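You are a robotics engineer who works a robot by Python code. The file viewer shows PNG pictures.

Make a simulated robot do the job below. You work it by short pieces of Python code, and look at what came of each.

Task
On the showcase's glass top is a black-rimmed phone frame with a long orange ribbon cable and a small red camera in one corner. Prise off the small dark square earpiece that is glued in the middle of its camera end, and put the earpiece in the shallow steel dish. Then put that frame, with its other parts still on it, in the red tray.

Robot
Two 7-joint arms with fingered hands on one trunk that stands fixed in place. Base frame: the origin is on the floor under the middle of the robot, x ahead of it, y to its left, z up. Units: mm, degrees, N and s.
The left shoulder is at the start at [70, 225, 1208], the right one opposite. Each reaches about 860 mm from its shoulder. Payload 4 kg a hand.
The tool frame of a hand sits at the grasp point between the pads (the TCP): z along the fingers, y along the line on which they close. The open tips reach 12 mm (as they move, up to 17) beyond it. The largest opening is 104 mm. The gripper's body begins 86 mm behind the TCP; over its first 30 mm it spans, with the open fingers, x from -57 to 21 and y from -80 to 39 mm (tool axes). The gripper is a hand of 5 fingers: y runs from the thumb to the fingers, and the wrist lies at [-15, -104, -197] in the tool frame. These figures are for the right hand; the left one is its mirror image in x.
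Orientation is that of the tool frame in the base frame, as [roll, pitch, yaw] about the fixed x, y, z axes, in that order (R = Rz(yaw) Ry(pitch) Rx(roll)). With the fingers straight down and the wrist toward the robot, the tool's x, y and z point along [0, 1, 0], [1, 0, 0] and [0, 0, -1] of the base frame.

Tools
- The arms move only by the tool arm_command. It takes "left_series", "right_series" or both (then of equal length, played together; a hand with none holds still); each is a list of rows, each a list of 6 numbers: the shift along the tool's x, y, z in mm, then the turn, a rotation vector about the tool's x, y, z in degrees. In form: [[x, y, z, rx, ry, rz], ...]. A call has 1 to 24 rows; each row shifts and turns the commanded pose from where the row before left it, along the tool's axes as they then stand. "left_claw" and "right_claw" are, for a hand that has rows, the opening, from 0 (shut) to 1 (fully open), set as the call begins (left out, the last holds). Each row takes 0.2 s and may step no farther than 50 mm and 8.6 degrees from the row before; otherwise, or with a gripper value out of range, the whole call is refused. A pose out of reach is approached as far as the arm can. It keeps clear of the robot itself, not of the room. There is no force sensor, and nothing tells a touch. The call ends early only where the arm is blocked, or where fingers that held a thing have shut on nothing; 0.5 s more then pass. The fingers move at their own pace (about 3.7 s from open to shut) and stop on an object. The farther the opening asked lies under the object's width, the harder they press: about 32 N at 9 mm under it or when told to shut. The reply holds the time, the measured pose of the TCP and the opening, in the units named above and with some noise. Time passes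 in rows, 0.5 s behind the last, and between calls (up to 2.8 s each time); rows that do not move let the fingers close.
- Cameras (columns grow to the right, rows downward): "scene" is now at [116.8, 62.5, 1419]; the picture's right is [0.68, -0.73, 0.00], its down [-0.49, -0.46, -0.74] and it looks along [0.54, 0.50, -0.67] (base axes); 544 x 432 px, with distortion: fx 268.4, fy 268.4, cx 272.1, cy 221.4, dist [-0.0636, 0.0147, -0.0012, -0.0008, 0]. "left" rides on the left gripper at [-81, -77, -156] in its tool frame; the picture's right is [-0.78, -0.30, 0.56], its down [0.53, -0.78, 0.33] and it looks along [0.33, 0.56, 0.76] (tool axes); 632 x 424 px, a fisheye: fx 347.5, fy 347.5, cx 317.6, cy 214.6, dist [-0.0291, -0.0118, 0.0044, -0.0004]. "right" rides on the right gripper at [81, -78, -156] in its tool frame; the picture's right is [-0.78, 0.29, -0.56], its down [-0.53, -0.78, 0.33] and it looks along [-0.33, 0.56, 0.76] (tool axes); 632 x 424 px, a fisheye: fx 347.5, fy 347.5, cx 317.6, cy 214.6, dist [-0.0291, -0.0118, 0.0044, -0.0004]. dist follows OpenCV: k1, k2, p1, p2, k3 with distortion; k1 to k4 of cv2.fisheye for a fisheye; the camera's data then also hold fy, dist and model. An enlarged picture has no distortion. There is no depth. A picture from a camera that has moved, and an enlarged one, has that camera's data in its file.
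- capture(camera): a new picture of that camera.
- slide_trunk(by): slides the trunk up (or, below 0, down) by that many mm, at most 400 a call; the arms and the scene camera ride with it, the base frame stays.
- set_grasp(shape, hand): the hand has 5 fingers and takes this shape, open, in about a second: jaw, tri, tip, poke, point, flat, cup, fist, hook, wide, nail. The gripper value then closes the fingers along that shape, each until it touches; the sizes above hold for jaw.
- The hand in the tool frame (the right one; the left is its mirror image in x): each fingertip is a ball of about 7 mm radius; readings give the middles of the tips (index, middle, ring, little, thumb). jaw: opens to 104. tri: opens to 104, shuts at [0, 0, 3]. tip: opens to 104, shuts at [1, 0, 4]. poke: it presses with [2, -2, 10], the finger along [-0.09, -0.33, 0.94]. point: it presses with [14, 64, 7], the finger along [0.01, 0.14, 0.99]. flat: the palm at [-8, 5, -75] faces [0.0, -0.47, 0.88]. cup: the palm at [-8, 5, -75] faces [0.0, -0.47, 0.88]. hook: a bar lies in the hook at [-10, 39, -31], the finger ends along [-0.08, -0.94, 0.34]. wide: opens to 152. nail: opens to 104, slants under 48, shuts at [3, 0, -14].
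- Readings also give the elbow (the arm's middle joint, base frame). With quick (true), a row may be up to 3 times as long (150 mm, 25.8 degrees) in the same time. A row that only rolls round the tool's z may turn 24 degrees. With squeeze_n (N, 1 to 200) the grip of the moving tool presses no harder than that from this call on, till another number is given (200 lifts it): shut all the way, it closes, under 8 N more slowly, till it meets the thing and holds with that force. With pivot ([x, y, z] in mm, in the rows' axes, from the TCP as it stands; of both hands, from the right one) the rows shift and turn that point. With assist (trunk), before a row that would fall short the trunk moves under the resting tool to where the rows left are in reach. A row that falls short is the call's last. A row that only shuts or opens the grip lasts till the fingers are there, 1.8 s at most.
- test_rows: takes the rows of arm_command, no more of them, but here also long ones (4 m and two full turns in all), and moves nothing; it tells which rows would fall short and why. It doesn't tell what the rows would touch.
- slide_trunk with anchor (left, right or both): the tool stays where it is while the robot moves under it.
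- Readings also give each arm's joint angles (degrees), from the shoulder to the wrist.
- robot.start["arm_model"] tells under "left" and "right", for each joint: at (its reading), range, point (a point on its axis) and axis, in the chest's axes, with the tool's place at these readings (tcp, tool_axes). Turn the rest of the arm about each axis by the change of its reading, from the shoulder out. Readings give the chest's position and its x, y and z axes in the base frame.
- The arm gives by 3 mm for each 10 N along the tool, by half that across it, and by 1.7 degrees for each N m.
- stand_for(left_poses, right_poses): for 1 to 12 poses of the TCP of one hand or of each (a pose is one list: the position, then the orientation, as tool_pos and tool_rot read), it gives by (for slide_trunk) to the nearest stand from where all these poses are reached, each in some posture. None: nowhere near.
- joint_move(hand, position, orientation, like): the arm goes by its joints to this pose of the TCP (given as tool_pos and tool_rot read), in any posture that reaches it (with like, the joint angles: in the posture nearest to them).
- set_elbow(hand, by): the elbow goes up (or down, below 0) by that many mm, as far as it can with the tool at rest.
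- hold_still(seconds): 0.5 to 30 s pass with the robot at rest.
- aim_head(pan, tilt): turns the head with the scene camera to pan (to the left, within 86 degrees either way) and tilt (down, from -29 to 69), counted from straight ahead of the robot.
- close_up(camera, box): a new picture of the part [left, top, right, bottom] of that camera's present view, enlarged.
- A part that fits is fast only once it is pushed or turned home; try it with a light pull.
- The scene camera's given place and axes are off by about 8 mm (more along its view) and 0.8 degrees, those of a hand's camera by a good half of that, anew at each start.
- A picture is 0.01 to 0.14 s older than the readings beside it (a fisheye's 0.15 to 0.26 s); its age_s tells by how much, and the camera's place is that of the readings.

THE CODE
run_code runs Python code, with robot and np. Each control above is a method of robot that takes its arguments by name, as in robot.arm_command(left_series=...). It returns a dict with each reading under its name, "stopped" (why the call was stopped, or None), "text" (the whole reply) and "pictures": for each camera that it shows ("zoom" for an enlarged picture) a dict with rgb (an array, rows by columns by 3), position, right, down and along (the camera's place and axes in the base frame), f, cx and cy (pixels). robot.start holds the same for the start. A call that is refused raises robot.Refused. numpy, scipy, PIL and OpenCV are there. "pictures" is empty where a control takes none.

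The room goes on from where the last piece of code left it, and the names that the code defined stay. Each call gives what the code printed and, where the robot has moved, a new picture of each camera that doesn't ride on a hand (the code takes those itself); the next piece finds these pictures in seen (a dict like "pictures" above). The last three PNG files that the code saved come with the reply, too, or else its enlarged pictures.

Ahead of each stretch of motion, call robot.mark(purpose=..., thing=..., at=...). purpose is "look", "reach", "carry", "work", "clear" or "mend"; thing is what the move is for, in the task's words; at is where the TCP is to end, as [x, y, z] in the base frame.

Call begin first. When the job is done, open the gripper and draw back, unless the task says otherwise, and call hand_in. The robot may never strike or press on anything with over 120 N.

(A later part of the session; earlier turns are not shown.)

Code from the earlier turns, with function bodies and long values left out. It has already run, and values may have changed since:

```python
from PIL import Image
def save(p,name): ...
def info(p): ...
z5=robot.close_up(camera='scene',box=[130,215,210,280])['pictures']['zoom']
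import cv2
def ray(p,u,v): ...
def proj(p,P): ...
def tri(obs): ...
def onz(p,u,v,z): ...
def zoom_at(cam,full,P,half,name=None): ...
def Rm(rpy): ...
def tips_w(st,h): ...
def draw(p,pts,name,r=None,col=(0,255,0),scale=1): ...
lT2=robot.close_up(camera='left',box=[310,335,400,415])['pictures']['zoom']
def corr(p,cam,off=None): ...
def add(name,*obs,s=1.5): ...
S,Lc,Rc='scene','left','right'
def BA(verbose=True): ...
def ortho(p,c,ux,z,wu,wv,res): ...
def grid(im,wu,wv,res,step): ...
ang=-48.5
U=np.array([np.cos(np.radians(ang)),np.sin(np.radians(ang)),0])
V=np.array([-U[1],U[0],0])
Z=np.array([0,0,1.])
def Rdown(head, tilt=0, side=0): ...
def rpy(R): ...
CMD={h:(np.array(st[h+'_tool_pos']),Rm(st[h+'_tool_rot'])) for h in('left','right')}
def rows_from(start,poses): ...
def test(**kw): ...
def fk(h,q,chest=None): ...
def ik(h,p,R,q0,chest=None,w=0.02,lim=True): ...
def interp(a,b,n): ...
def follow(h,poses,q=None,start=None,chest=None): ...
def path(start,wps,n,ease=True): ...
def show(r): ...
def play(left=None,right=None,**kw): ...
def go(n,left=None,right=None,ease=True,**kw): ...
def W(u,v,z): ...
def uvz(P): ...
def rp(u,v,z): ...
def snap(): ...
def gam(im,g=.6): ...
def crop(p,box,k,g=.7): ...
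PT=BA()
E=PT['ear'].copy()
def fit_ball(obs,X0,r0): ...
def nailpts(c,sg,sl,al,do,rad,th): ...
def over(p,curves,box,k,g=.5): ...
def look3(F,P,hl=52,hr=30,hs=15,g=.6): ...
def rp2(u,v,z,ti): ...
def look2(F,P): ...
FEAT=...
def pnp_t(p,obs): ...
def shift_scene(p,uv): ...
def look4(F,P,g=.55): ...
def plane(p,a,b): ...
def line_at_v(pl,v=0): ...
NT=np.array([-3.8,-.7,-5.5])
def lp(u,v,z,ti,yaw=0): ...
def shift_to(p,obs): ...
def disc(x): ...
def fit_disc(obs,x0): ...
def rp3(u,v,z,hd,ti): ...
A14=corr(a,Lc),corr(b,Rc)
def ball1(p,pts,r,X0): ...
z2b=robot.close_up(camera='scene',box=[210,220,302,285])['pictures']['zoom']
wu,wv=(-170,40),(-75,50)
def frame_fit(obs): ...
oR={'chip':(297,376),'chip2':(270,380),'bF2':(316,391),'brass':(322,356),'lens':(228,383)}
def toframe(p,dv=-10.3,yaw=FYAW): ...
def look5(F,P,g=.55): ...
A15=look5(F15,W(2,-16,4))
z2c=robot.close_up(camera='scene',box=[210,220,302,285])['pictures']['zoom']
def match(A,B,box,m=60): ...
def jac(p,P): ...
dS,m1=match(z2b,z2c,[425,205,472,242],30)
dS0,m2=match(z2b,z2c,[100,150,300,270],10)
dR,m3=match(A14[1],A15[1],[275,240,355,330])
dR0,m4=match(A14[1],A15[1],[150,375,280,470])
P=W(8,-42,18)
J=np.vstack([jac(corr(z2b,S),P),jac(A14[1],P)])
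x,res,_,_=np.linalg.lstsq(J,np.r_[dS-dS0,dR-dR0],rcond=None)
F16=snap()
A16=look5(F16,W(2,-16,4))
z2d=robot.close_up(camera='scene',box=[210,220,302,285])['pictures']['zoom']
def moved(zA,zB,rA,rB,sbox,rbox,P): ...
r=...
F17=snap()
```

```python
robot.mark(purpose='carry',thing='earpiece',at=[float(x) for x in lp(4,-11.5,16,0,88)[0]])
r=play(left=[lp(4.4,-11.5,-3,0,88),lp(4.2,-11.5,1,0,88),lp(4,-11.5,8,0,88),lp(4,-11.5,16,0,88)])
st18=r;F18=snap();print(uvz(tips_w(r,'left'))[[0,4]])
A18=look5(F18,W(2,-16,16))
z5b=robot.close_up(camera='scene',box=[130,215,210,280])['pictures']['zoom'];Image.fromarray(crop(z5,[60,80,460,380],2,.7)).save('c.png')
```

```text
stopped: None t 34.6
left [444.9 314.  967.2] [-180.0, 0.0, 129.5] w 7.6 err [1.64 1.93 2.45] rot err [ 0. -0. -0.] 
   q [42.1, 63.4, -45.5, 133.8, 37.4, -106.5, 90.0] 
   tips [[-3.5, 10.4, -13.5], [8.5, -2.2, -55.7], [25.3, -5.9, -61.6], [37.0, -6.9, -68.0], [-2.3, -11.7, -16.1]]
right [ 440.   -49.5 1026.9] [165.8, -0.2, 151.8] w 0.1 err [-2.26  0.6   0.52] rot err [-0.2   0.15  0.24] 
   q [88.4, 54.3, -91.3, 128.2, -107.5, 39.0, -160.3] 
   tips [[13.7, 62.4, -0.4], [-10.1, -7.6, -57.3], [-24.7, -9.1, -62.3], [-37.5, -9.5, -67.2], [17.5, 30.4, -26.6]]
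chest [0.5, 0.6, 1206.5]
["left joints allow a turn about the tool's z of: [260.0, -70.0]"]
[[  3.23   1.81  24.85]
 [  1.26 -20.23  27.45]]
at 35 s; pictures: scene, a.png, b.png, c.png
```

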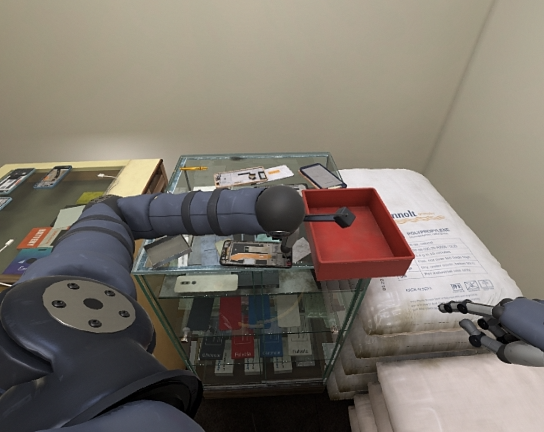

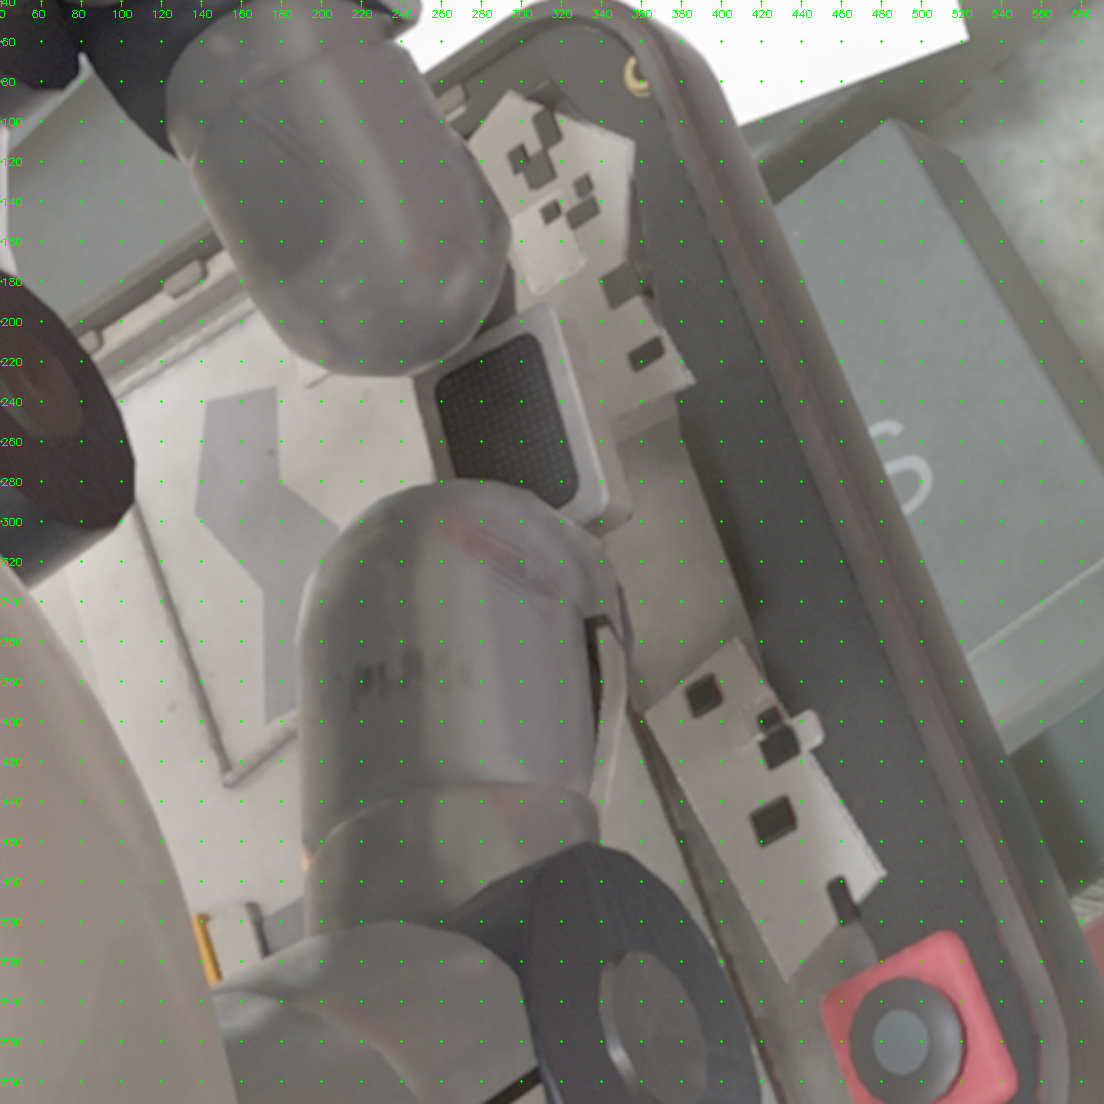

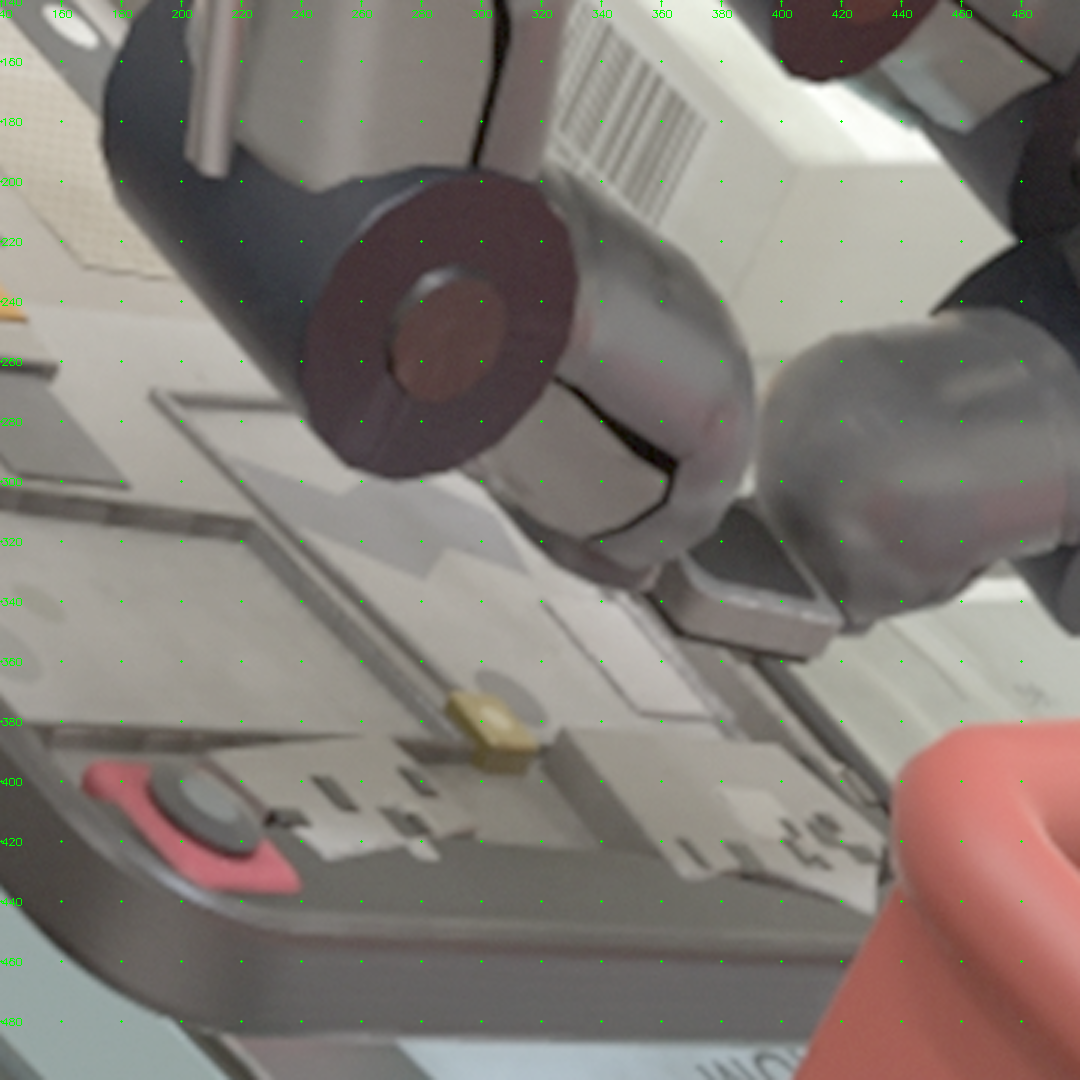

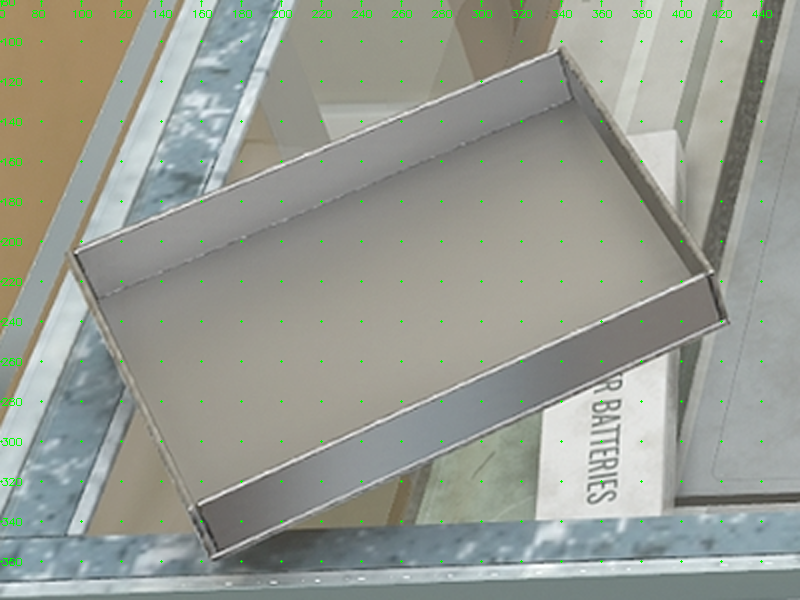

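```python
cz5=corr(z5,S);DC=np.array([onz(cz5,u,v,963.7) for u,v in((416,216),(157,331),(95,205),(339,103))]);print(DC,np.linalg.norm(DC-np.roll(DC,1,0),axis=1))
dc=uvz(DC.mean(0));print(dc)
P=path(CMD['left'],[lp(-25,-10,26,0,86),lp(-200,-5,30,0,73),lp(dc[0]+2,dc[1],17,0,68)],14)
t=test(left=P+[lp(dc[0]+2,dc[1],-5,0,68)])
if 'every row is in reach' in t['text']:
    robot.mark(purpose='carry',thing='earpiece',at=[float(x) for x in lp(dc[0]+2,dc[1],-4,0,68)[0]])
    r=play(left=P)
    st19=r;F19=snap()
    a=zoom_at('left',corr(F19['left'],Lc),W(dc[0],dc[1],8),130);Image.fromarray(crop(a,[0,0,632,632],2,.7)).save('a.png')
    c=zoom_at('scene',corr(F19['scene'],S),W(dc[0],dc[1],12),40);Image.fromarray(crop(c,[0,0,544,435],2,.7)).save('c.png')
    A19=corr(a,Lc),corr(c,S);print(proj(corr(F19['right'],Rc),DC))
```

```text
[[302.96 478.08 963.7 ]
 [217.27 497.52 963.7 ]
 [231.23 564.37 963.7 ]
 [316.9  546.26 963.7 ]] [69.59 87.87 68.29 87.57]
[-273.9    -4.1     7.85]
every row is in reach
left fingertips at the last pose, as now bent (base frame): [[278.0, 524.0, 958.0], [262.0, 531.0, 1000.0], [253.0, 546.0, 1007.0], [249.0, 557.0, 1013.0], [257.0, 518.0, 961.0]]
stopped: None t 37.7
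left [267.  524.2 966.6] [179.9, 0.1, 109.7] w 7.6 err [-0.25  0.15  0.85] rot err [-0.1 -0.1 -0.2] 
   q [34.2, 134.4, -79.0, 132.0, 41.8, -12.0, 71.1] 
   tips [[-4.1, 10.4, -13.8], [8.5, -2.2, -55.7], [25.3, -5.9, -61.6], [37.0, -6.9, -68.0], [-3.4, -13.2, -14.6]]
right [ 440.1  -49.4 1026.7] [165.8, -0.2, 151.8] w 0.1 err [-2.16  0.7   0.32] rot err [-0.2   0.15  0.24] 
   q [88.4, 54.3, -91.3, 128.2, -107.6, 39.0, -160.2] 
   tips [[13.7, 62.4, -0.4], [-10.1, -7.6, -57.3], [-24.7, -9.1, -62.3], [-37.5, -9.5, -67.2], [17.5, 30.4, -26.6]]
chest [0.3, 1.1, 1208.4]
["left joints allow a turn about the tool's z of: [360.0, -130.0]"]
[[147.41 -35.8 ]
 [106.36 -50.97]
 [122.38 -57.81]
 [160.34 -43.62]]
at 38 s; pictures: scene, a.png, c.png
```

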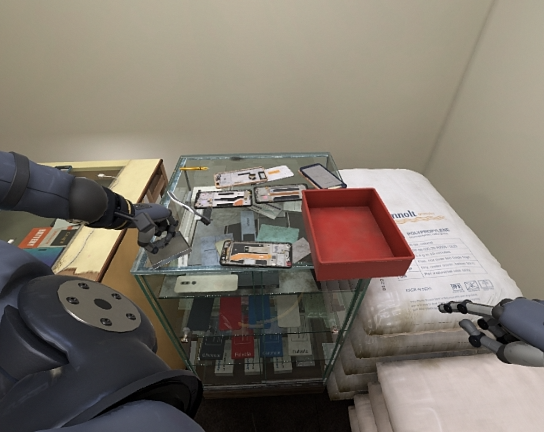

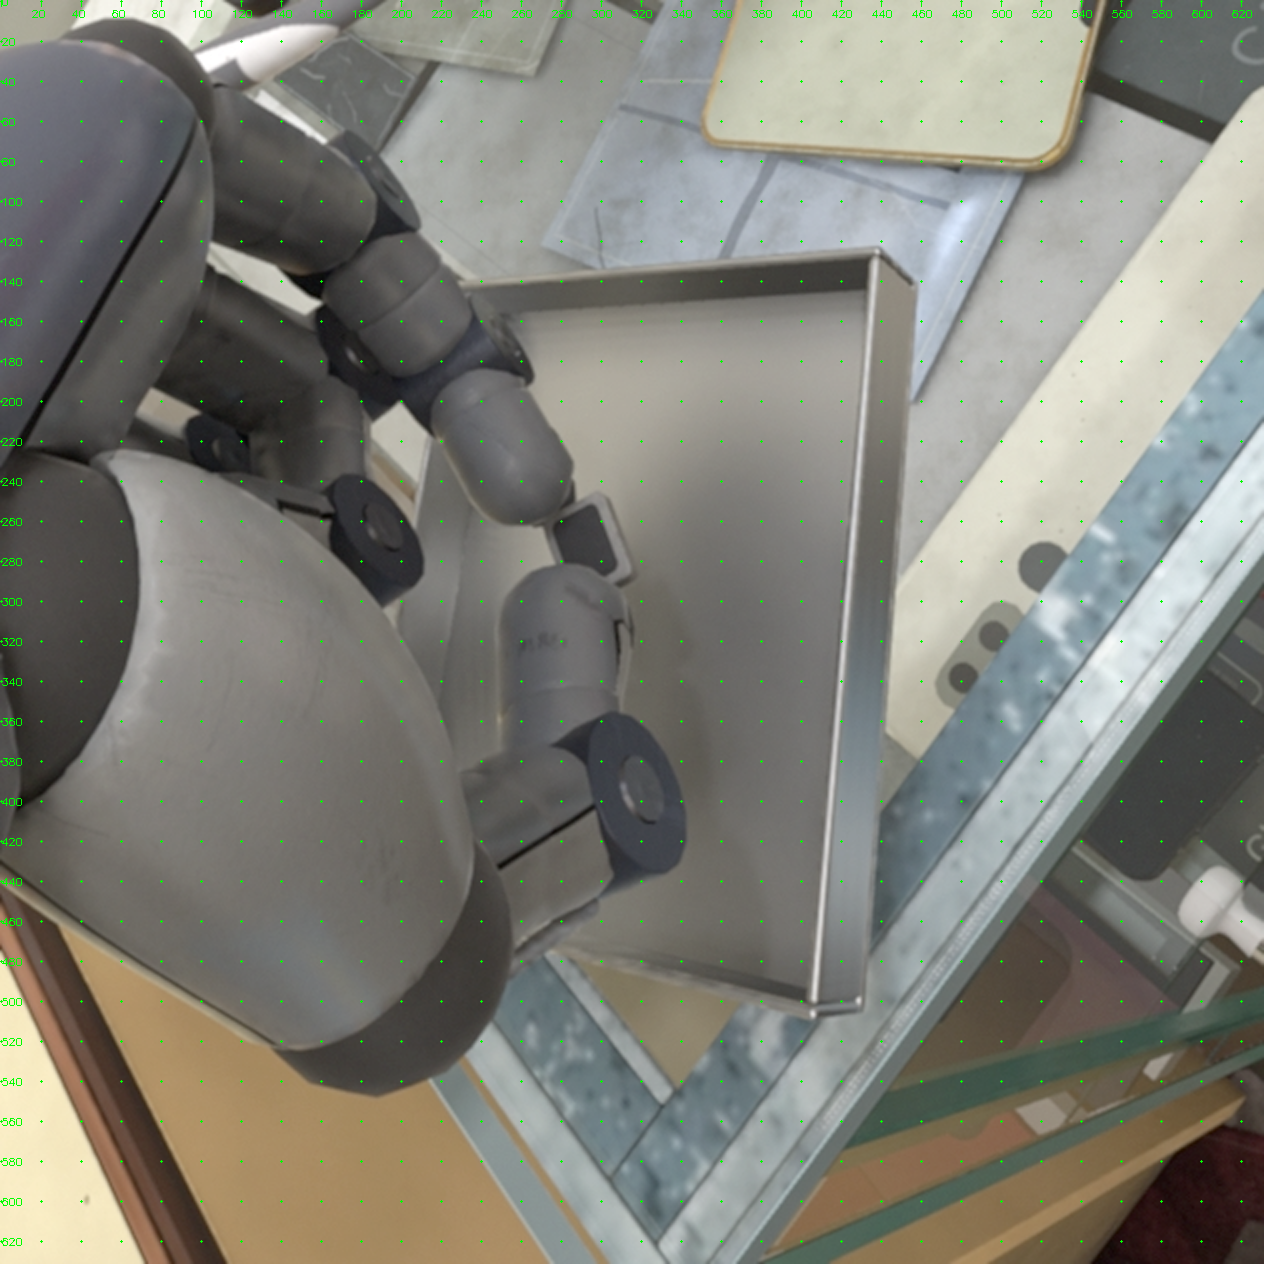

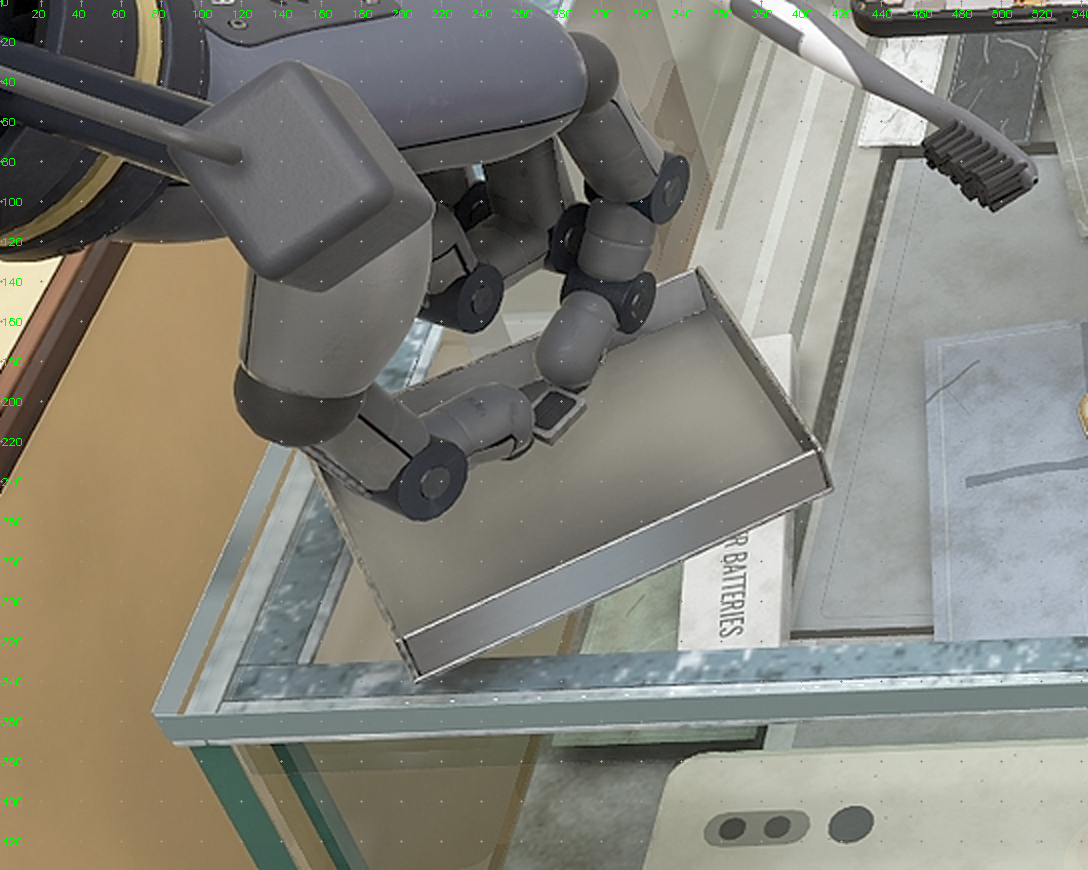

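```python
a,c=A19;cT=corr(lT2,Lc)
for n,o in {'ear':[(a,292,270),(c,277,206)],'A top':[(a,438,126),(c,408,224),(cT,1140-632,166)],'A top2':[(a,438,126),(c,408,224)],'B top':[(a,407,502),(c,201,319)],'B bot':[(a,430,503),(c,208,341)],'A bot':[(a,457,143),(c,416,245)],'IPcap':[(a,321,395),(c,218,240)],'DIPcap':[(a,252,170),(c,319,150)]}.items():
    X,e=tri(o);print(n,X,uvz(X),e)
print(tips_w(st19,'left')[[0,4]])
ex=(DC[0]-DC[1]);ex/=np.linalg.norm(ex);ey=np.cross(Z,ex)
R=Rm(st19['left_tool_rot']);p=np.array(st19['left_tool_pos'])
for n,q in {'N':NT,'IP':[-2,-34.5,-22],'DIP':[-3,27.5,-16]}.items(): print(n,(p+R@q-DC.mean(0))@np.c_[ex,ey,Z])
```

```text
ear [267.94 520.63 972.12] [-272.65   -4.07   16.27] [0.0, 0.0]
A top [302.62 480.62 960.72] [-219.7    -4.61    4.87] [1.8, 1.1, 2.1]
A top2 [303.66 483.18 958.59] [-220.93   -2.14    2.73] [0.9, 0.9]
B top [216.31 498.42 962.77] [-290.22  -57.47    6.92] [1.2, 1.2]
B bot [215.43 499.06 949.04] [-291.29  -57.7    -6.81] [1.1, 1.1]
A bot [304.34 483.31 944.39] [-220.58   -1.54  -11.46] [1.0, 1.0]
IPcap [236.06 503.39 989.62] [-280.86  -39.37   33.77] [0.4, 0.4]
DIPcap [294.14 526.41 981.57] [-259.61   19.37   25.72] [0.6, 0.6]
[[278.14 523.86 980.43]
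 [255.69 516.56 981.18]]
N [ 0.76 -1.02  8.41]
IP [-28.76 -17.64  24.84]
DIP [24.1  14.8  18.95]
at 38 s; pictures: none, as the robot has not moved
```

```python
du,dv=dc[0]+2,dc[1]+1
r=go(5,left=[lp(du,dv,-1,0,68)])
robot.mark(purpose='clear',thing='earpiece',at=[float(x) for x in lp(du+35,dv,55,0,73)[0]])
r=play(left=[CMD['left']]*2+[lp(du,dv,3,0,68),lp(du,dv,12,0,68),lp(du+3,dv,25,0,68.5),lp(du+14,dv,40,0,70),lp(du+27,dv,50,0,72),lp(du+35,dv,55,0,73)],left_claw=13/104)
st20=r;F20=snap()
a=zoom_at('left',corr(F20['left'],Lc),W(dc[0],dc[1],0),110,'a.png')
c=zoom_at('scene',corr(F20['scene'],S),W(dc[0],dc[1],5),40,'b.png')
z2e=robot.close_up(camera='scene',box=[210,220,302,285])['pictures']['zoom']
wu,wv=(-170,40),(-75,50)
Image.fromarray(grid(gam(ortho(corr(z2e,S),E,U[:2],E[2]-.8,wu,wv,.2)),wu,wv,.2,10)).save('c.png')
```

```text
stopped: None t 39.0
left [269.1 525.5 949.6] [179.9, 0.2, 109.7] w 7.6 err [1.1  0.79 1.85] rot err [-0.1 -0.2 -0.2] 
   q [38.1, 130.9, -82.3, 131.2, 38.9, -14.7, 71.4] 
   tips [[-4.1, 10.4, -13.8], [8.5, -2.2, -55.7], [25.3, -5.9, -61.6], [37.0, -6.9, -68.0], [-3.4, -13.2, -14.6]]
right [ 440.   -49.4 1026.8] [165.8, -0.2, 151.8] w 0.1 err [-2.26  0.7   0.42] rot err [-0.2   0.15  0.24] 
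   q [88.4, 54.3, -91.3, 128.2, -107.5, 39.0, -160.3] 
   tips [[13.7, 62.4, -0.4], [-10.1, -7.6, -57.3], [-24.7, -9.1, -62.3], [-37.5, -9.5, -67.2], [17.5, 30.4, -26.6]]
chest [0.2, 1.2, 1208.4]
["left joints allow a turn about the tool's z of: [360.0, -130.0]"]
stopped: None t 41.5
left [ 292.   499.4 1006.3] [179.9, -0.1, 114.3] w 13.9 err [1.14 0.97 2.55] rot err [-0.1  0.1  0.2] 
   q [28.6, 138.1, -65.3, 137.0, 51.0, -19.1, 75.7] 
   tips [[-3.4, 13.9, -14.3], [8.1, -3.5, -47.6], [24.8, -7.1, -56.0], [36.1, -9.8, -62.0], [-2.9, -15.4, -14.8]]
right [ 440.1  -49.5 1026.7] [165.8, -0.2, 151.8] w 0.1 err [-2.16  0.6   0.32] rot err [-0.2   0.15  0.24] 
   q [88.4, 54.3, -91.3, 128.2, -107.6, 39.0, -160.2] 
   tips [[13.7, 62.4, -0.4], [-10.1, -7.6, -57.3], [-24.7, -9.1, -62.3], [-37.5, -9.5, -67.2], [17.5, 30.4, -26.6]]
chest [0.3, 1.0, 1208.4]
["left joints allow a turn about the tool's z of: [360.0, -120.0]"]
Traceback (most recent call last):
  File "code49", line 6, in <module>
    a=zoom_at('left',corr(F20['left'],Lc),W(dc[0],dc[1],0),110,'a.png')
  File "code6", line 3, in zoom_at
    z=robot.close_up(camera=cam,box=[int(round(u-half)),int(round(v-half)),int(round(u+half)),int(round(v+half))])['pictures']['zoom']
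      ~~~~~~~~~~~~~~^^^^^^^^^^^^^^^^^^^^^^^^^^^^^^^^^^^^^^^^^^^^^^^^^^^^^^^^^^^^^^^^^^^^^^^^^^^^^^^^^^^^^^^^^^^^^^
Refused: 438 is not a number from 0 to 424
at 42 s; pictures: scene
```

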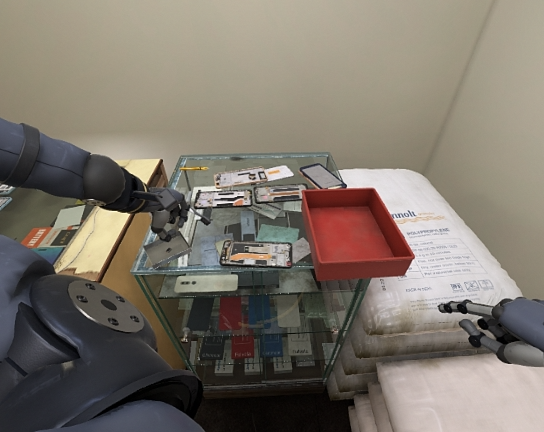

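```python
def zoom_at(cam,full,P,half,name=None):
    u,v=proj(full,P)[0];h,w=full['rgb'].shape[:2]
    z=robot.close_up(camera=cam,box=[max(0,int(round(u-half))),max(0,int(round(v-half))),min(w,int(round(u+half))),min(h,int(round(v+half)))])['pictures']['zoom']
    if name: save(z,name)
    return z
a=zoom_at('left',corr(F20['left'],Lc),W(dc[0],dc[1],0),95)
c=zoom_at('scene',corr(F20['scene'],S),W(dc[0],dc[1],5),40)
Image.fromarray(np.hstack([cv2.resize(a['rgb'],(435,435)),c['rgb']])).save('a.png')
z2e=robot.close_up(camera='scene',box=[210,220,302,285])['pictures']['zoom']
wu,wv=(-170,40),(-75,50)
Image.fromarray(grid(gam(ortho(corr(z2e,S),E,U[:2],E[2]-.8,wu,wv,.2)),wu,wv,.2,10)).save('b.png')
z6c=robot.close_up(camera='scene',box=[290,175,425,290])['pictures']['zoom'];Image.fromarray(crop(z6c,[0,0,544,435],2,.7)).save('c.png')
b=shift_to(toframe(A14[1]),oR)
for nm,(u,v) in {'outer top':(350,431),'outer bottom':(350,461.5)}.items():
    o,d=ray(b,u,v);print(nm,uvz(o+d*((U@E+11-U@o)/(U@d))))
```

```text
outer top [11.   -9.69  0.11]
outer bottom [11.   -6.07 -5.9 ]
at 42 s; pictures: a.png, b.png, c.png
```

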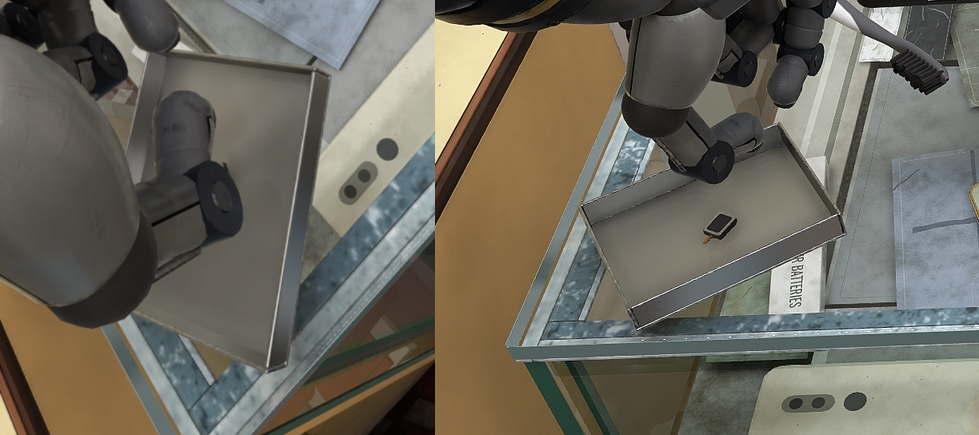

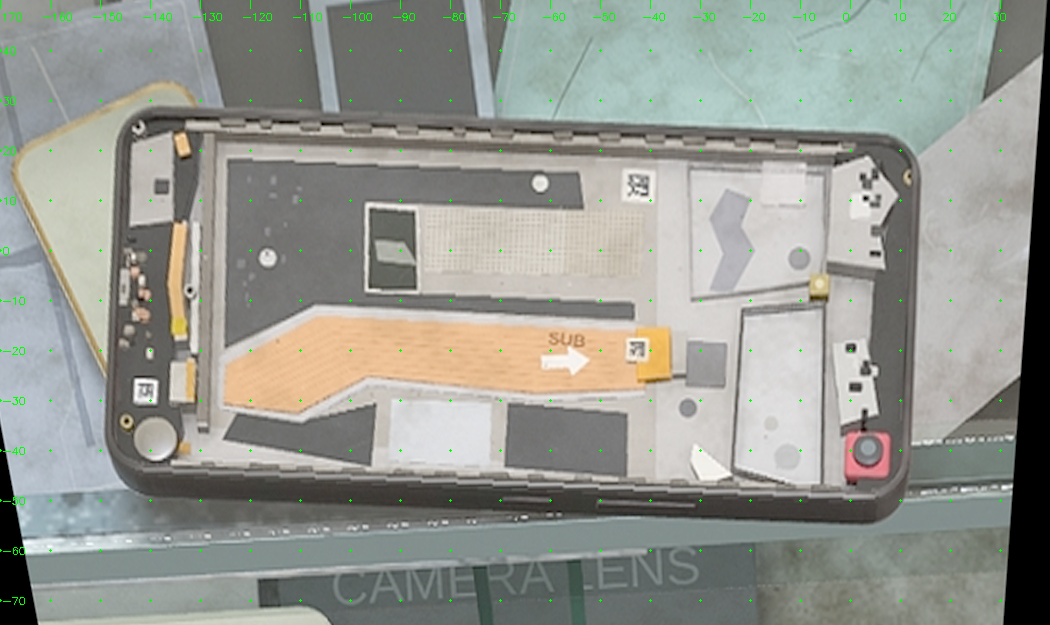

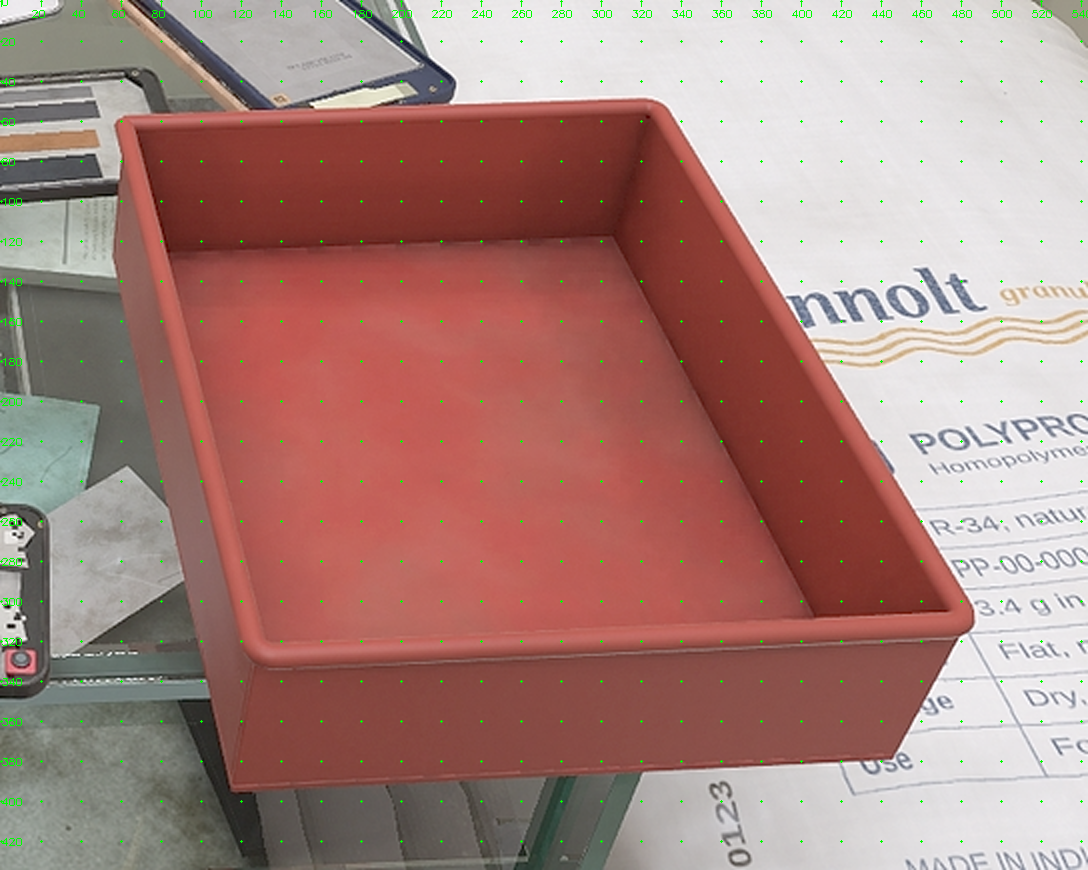

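```python
cz=corr(z6c,S);TR=np.array([uvz(onz(cz,u,v,E[2]+52.7)) for u,v in((128,325),(481,308),(327,52),(62,61))]);print(TR,TR.mean(0))
tyaw=np.degrees(np.arctan2(*(TR[1]-TR[0]+TR[2]-TR[3])[[1,0]]));print(tyaw)
def tp(u,v,z,yaw,ti=0): return (W(u,v,z),Rdown(ang+yaw,ti))
fu,fv,fy=-68,-10.5,88.1
robot.mark(purpose='reach',thing='phone frame',at=[float(x) for x in W(fu,fv,6)])
r=robot.set_grasp(shape='tri',hand='left');show(r)
P=path(CMD['left'],[tp(-120,-4,50,80),tp(fu,fv,28,fy)],10)
t=test(left=P+[tp(fu,fv,5,fy),tp(fu,fv,60,fy),tp(-20,0,100,65),tp(140,45,100,tyaw),tp(140,45,10,tyaw)])
```

```text
[[ 61.66 -80.34  52.7 ]
 [251.   -65.94  52.7 ]
 [233.69 172.03  52.7 ]
 [ 44.22 158.03  52.7 ]] [147.64  45.94  52.7 ]
4.2879005869195845
stopped: None t 42.4
left [ 291.9  499.5 1006.1] [179.9, 0.1, 114.3] w 95.7 err [1.04 1.07 2.35] rot err [-0.1 -0.1  0.2] 
   q [28.7, 138.1, -65.4, 137.0, 50.9, -19.1, 75.7] 
   tips [[-8.3, 58.2, 3.4], [9.0, 54.3, 5.0], [24.8, -7.1, -56.0], [36.1, -9.8, -62.0], [-1.0, -58.7, 1.9]]
right [ 440.   -49.5 1026.8] [165.8, -0.2, 151.8] w 0.1 err [-2.26  0.6   0.42] rot err [-0.2   0.15  0.24] 
   q [88.4, 54.3, -91.3, 128.2, -107.6, 39.0, -160.2] 
   tips [[13.7, 62.4, -0.4], [-10.1, -7.6, -57.3], [-24.7, -9.1, -62.3], [-37.5, -9.5, -67.2], [17.5, 30.4, -26.6]]
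chest [0.2, 1.1, 1208.4]
every row is in reach
left fingertips at the last pose, as now bent (base frame): [[614.0, 198.0, 964.0], [626.0, 211.0, 963.0], [591.0, 267.0, 1023.0], [597.0, 276.0, 1029.0], [536.0, 286.0, 965.0]]
at 43 s; pictures: scene
```

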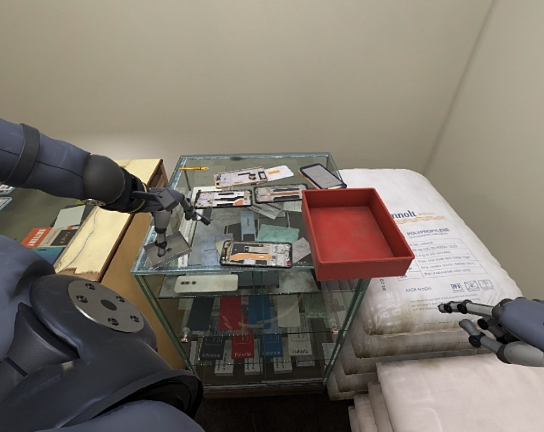

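```python
r=go(11,left=[tp(-120,-4,48,80),tp(fu,fv,22,fy)],left_claw=0.86,squeeze_n=10)
st21=r;F21=snap();t21=tips_w(r,'left');print(uvz(t21))
def look6(F,P,g=.6):
    a=zoom_at('left',corr(F['left'],Lc),P,140);Image.fromarray(crop(a,[40,40,592,592],2,g)).save('a.png')
    b=zoom_at('right',corr(F['right'],Rc),P,40);Image.fromarray(crop(b,[40,40,592,592],2,g)).save('b.png')
    c=zoom_at('scene',corr(F['scene'],S),P,42);Image.fromarray(crop(c,[0,0,544,435],2,g)).save('c.png')
    return corr(a,Lc),corr(b,Rc),corr(c,S)
A21=look6(F21,W(fu,fv,5))
```

```text
stopped: None t 45.3
left [399.3 364.2 978.4] [-179.9, 0.2, 129.6] w 90.1 err [0.57 1.1  0.55] rot err [ 0.1 -0.2  0. ] 
   q [12.8, 73.9, -14.3, 140.3, 41.5, -100.5, 85.2] 
   tips [[-7.7, 51.5, 4.3], [8.9, 51.3, 3.6], [24.8, -7.1, -56.0], [36.1, -9.8, -62.0], [0.1, -53.3, 3.4]]
right [ 440.   -49.4 1026.8] [165.8, -0.2, 151.8] w 0.1 err [-2.26  0.7   0.42] rot err [-0.2   0.15  0.24] 
   q [88.3, 54.3, -91.3, 128.2, -107.6, 39.0, -160.2] 
   tips [[13.7, 62.4, -0.4], [-10.1, -7.6, -57.3], [-24.7, -9.1, -62.3], [-37.5, -9.5, -67.2], [17.5, 30.4, -26.6]]
chest [0.2, 1.2, 1208.5]
["left joints allow a turn about the tool's z of: [10.0, -20.0]"]
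[[ -59.03   41.86   18.19]
 [ -75.63   42.21   18.83]
 [ -93.66  -15.52   78.48]
 [-105.06  -17.83   84.44]
 [ -70.3   -62.62   19.24]]
at 45 s; pictures: scene, a.png, b.png, c.png
```

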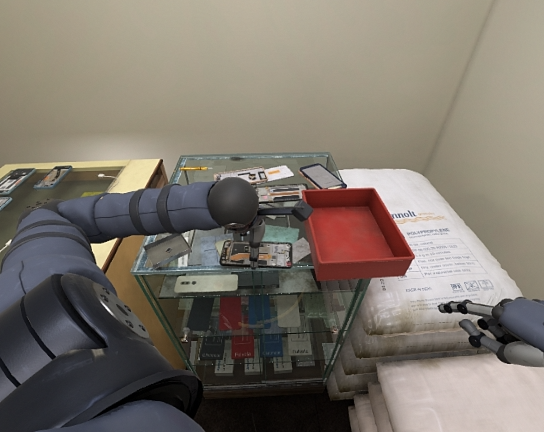

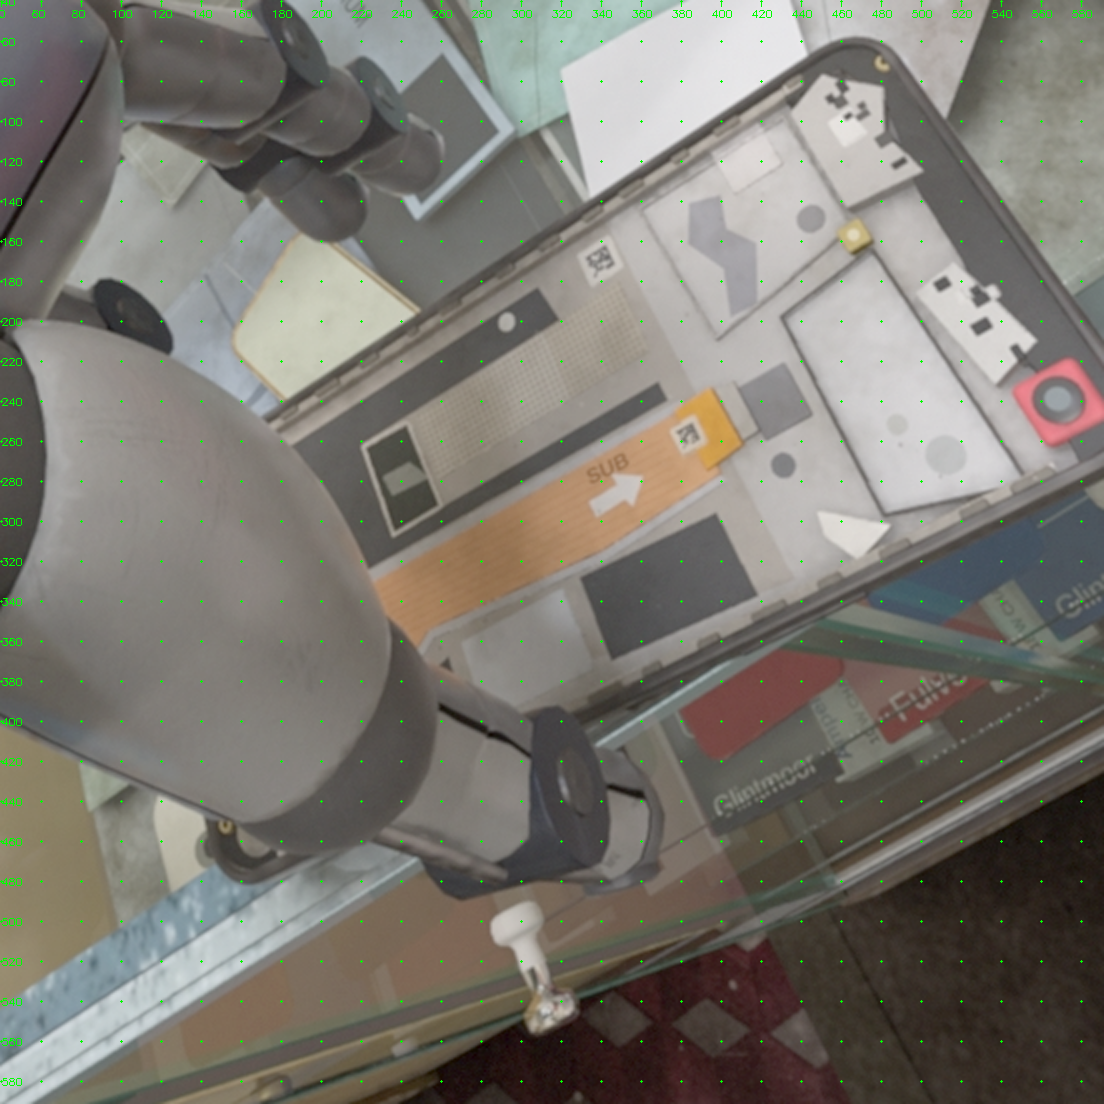

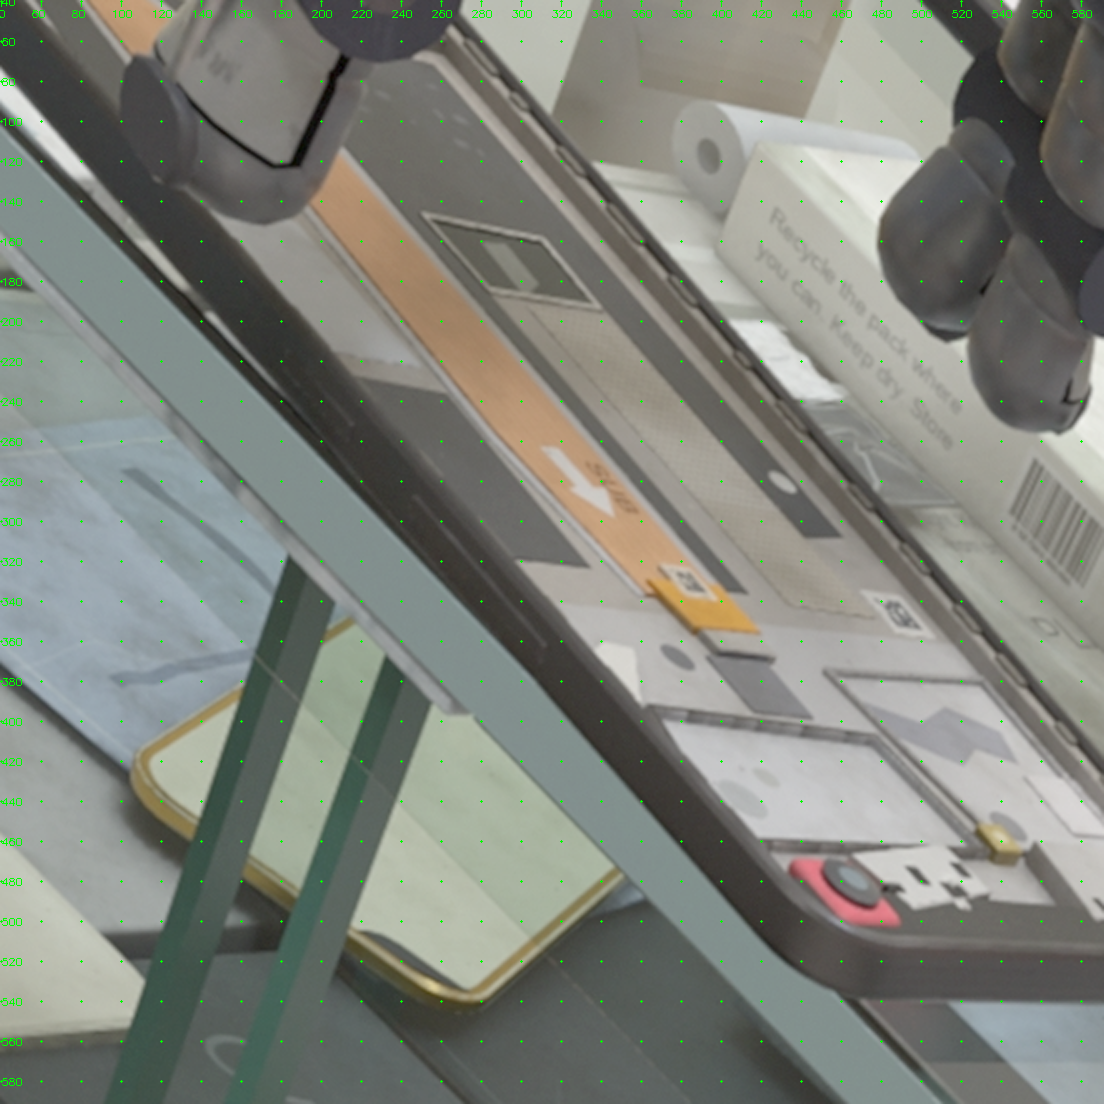

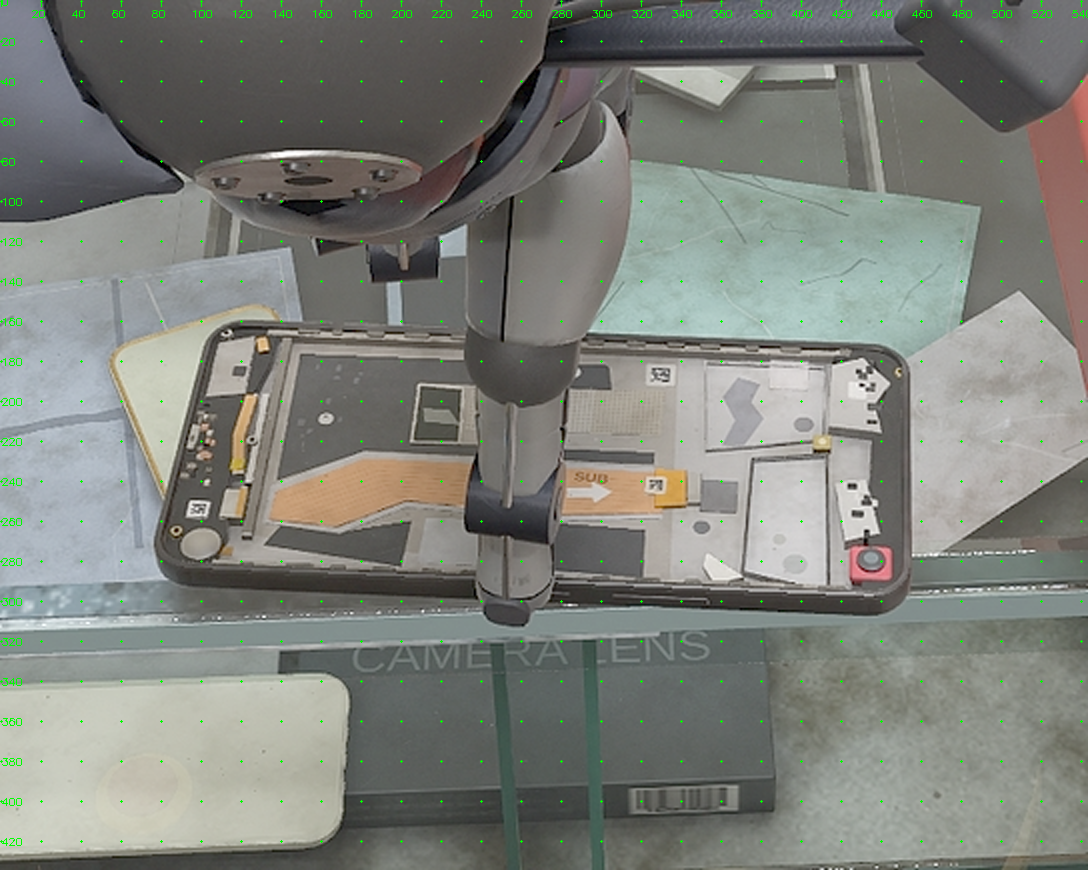

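```python
FEAT['dot3']=PT['dot3'];FEAT['dot2']=PT['dot2'];FEAT['wdot2']=PT['wdot2']
a=pnp_t(toframe(A21[0],yaw=-1.7),{'brass':(466,157),'dot1':(444.5,149),'lens':(568,239),'dot3':(431,272),'dot2':(512,267),'wdot2':(292.5,200),'screw':(481,71),'chip':(510,181)})
b=pnp_t(toframe(A21[1],yaw=-1.7),{'brass':(539,458),'lens':(467,479),'dot3':(378,368),'dot2':(411,439),'wdot2':(430,281)})
c=shift_to(toframe(A21[2],yaw=-1.7),{'brass':(410.5,220),'lens':(436,278),'dot3':(350.5,263.5),'screw':(449,186)})
bi=fit_ball([(a,[(261,112),(259,125),(250,135),(238,136)]),(b,[(523,218),(530,238),(545,251),(565,255)])],W(-59,50,18),7);print('index',uvz(bi[0]),bi[1:])
bm=fit_ball([(a,[(223,140),(217,154),(204,160),(190,156)]),(b,[(478,160),(484,182),(498,200),(485,135)])],W(-75,50,18),7);print('middle',uvz(bm[0]),bm[1:])
bt=fit_ball([(a,[(360,428),(370,445),(369,462)]),(b,[(150,147),(172,151),(192,143),(205,125)]),(c,[(238,291),(276,292)])],W(-70,-55,18),8);print('thumb',uvz(bt[0]),bt[1:])
def line_at_u(pl,u):
    A=np.array([p[0] for p in pl]+[U]);bb=np.array([p[1] for p in pl]+[U@E+u]);return uvz(np.linalg.lstsq(A,bb,rcond=None)[0])
print('front top outer',uvz(onz(a,450,343,E[2]-1)),'back top outer',uvz(onz(a,320,146,E[2]-1)))
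for nm,p,(u,v) in(('R',b,(330,407)),('S',c,(150,297)),('S',c,(380,305)),('L',a,(500,330))):
    o,d=ray(p,u,v);print('bottom',nm,uvz(o+d*((V@E-39.7-V@o)/(V@d))))
```

```text
cam [  5.63 -74.87 173.5 ] shift [-2.13  1.09 -2.01] res 0.353551815187278
cam [ 243.61 -372.52  205.05] shift [ 1.   -7.13  0.96] res 0.5997798924947397
index [-62.14  50.59  18.16] (np.float64(6.977907583698963), np.float64(0.10595001415889486))
middle [-79.37  53.07  17.82] (np.float64(7.567735142055858), np.float64(0.1154705994665427))
thumb [-69.97 -54.85  19.87] (np.float64(7.773725169157075), np.float64(0.17419119593056903))
front top outer [-37.74 -40.03  -1.  ] back top outer [-47.15  35.    -1.  ]
bottom R [-25.51 -39.7   -6.89]
bottom S [-118.21  -39.7    -6.85]
bottom S [-20.65 -39.7   -6.75]
bottom L [-27.06 -39.7  -16.86]
at 45 s; pictures: none, as the robot has not moved
```

```python
r=go(5,left=[tp(fu,fv-.7,2.6,fy,1.2)])
st22=r;F22=snap();print(uvz(tips_w(r,'left'))[[0,1,4]])
A22=look6(F22,W(fu,fv,5))
d0,m0=match(A21[1],A22[1],[420,440,560,530],20)
for n,box in(('thumb',[105,60,205,140]),('index',[528,190,580,250])):
    d1,m1=match(A21[1],A22[1],box,120);J=jac(A21[1],W(-65,-55 if n=='thumb' else 45,10));print(n,d1-d0,m0,m1,np.linalg.solve(J[:,1:],d1-d0))
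```

```text
stopped: None t 46.8
left [397.8 363.5 961.3] [178.4, -0.1, 129.5] w 90.1 err [-0.41  0.86  2.85] rot err [-0.4  0.1  0.1] 
   q [9.7, 73.4, -16.6, 140.7, 35.6, -98.6, 86.9] 
   tips [[-7.7, 51.5, 4.3], [8.7, 53.0, 4.7], [24.8, -7.1, -56.0], [36.1, -9.8, -62.0], [0.1, -53.3, 3.4]]
right [ 439.9  -49.6 1026.8] [165.7, -0.2, 151.8] w 0.1 err [-2.36  0.5   0.42] rot err [-0.3   0.15  0.24] 
   q [88.3, 54.3, -91.4, 128.2, -107.6, 39.0, -160.2] 
   tips [[13.7, 62.4, -0.4], [-10.1, -7.6, -57.3], [-24.7, -9.1, -62.3], [-37.5, -9.5, -67.2], [17.5, 30.4, -26.6]]
chest [0.1, 0.9, 1208.6]
["left joints allow a turn about the tool's z of: [360.0, -20.0]"]
[[-59.42  40.37   2.58]
 [-75.76  42.45   2.25]
 [-70.88 -64.08   0.56]]
thumb [ 42.25 -23.5 ] 1.0 0.74 [7.97 5.95]
index [-29.25  66.25] 1.0 0.78 [ -0.16 -16.87]
at 47 s; pictures: scene, a.png, b.png, c.png
```

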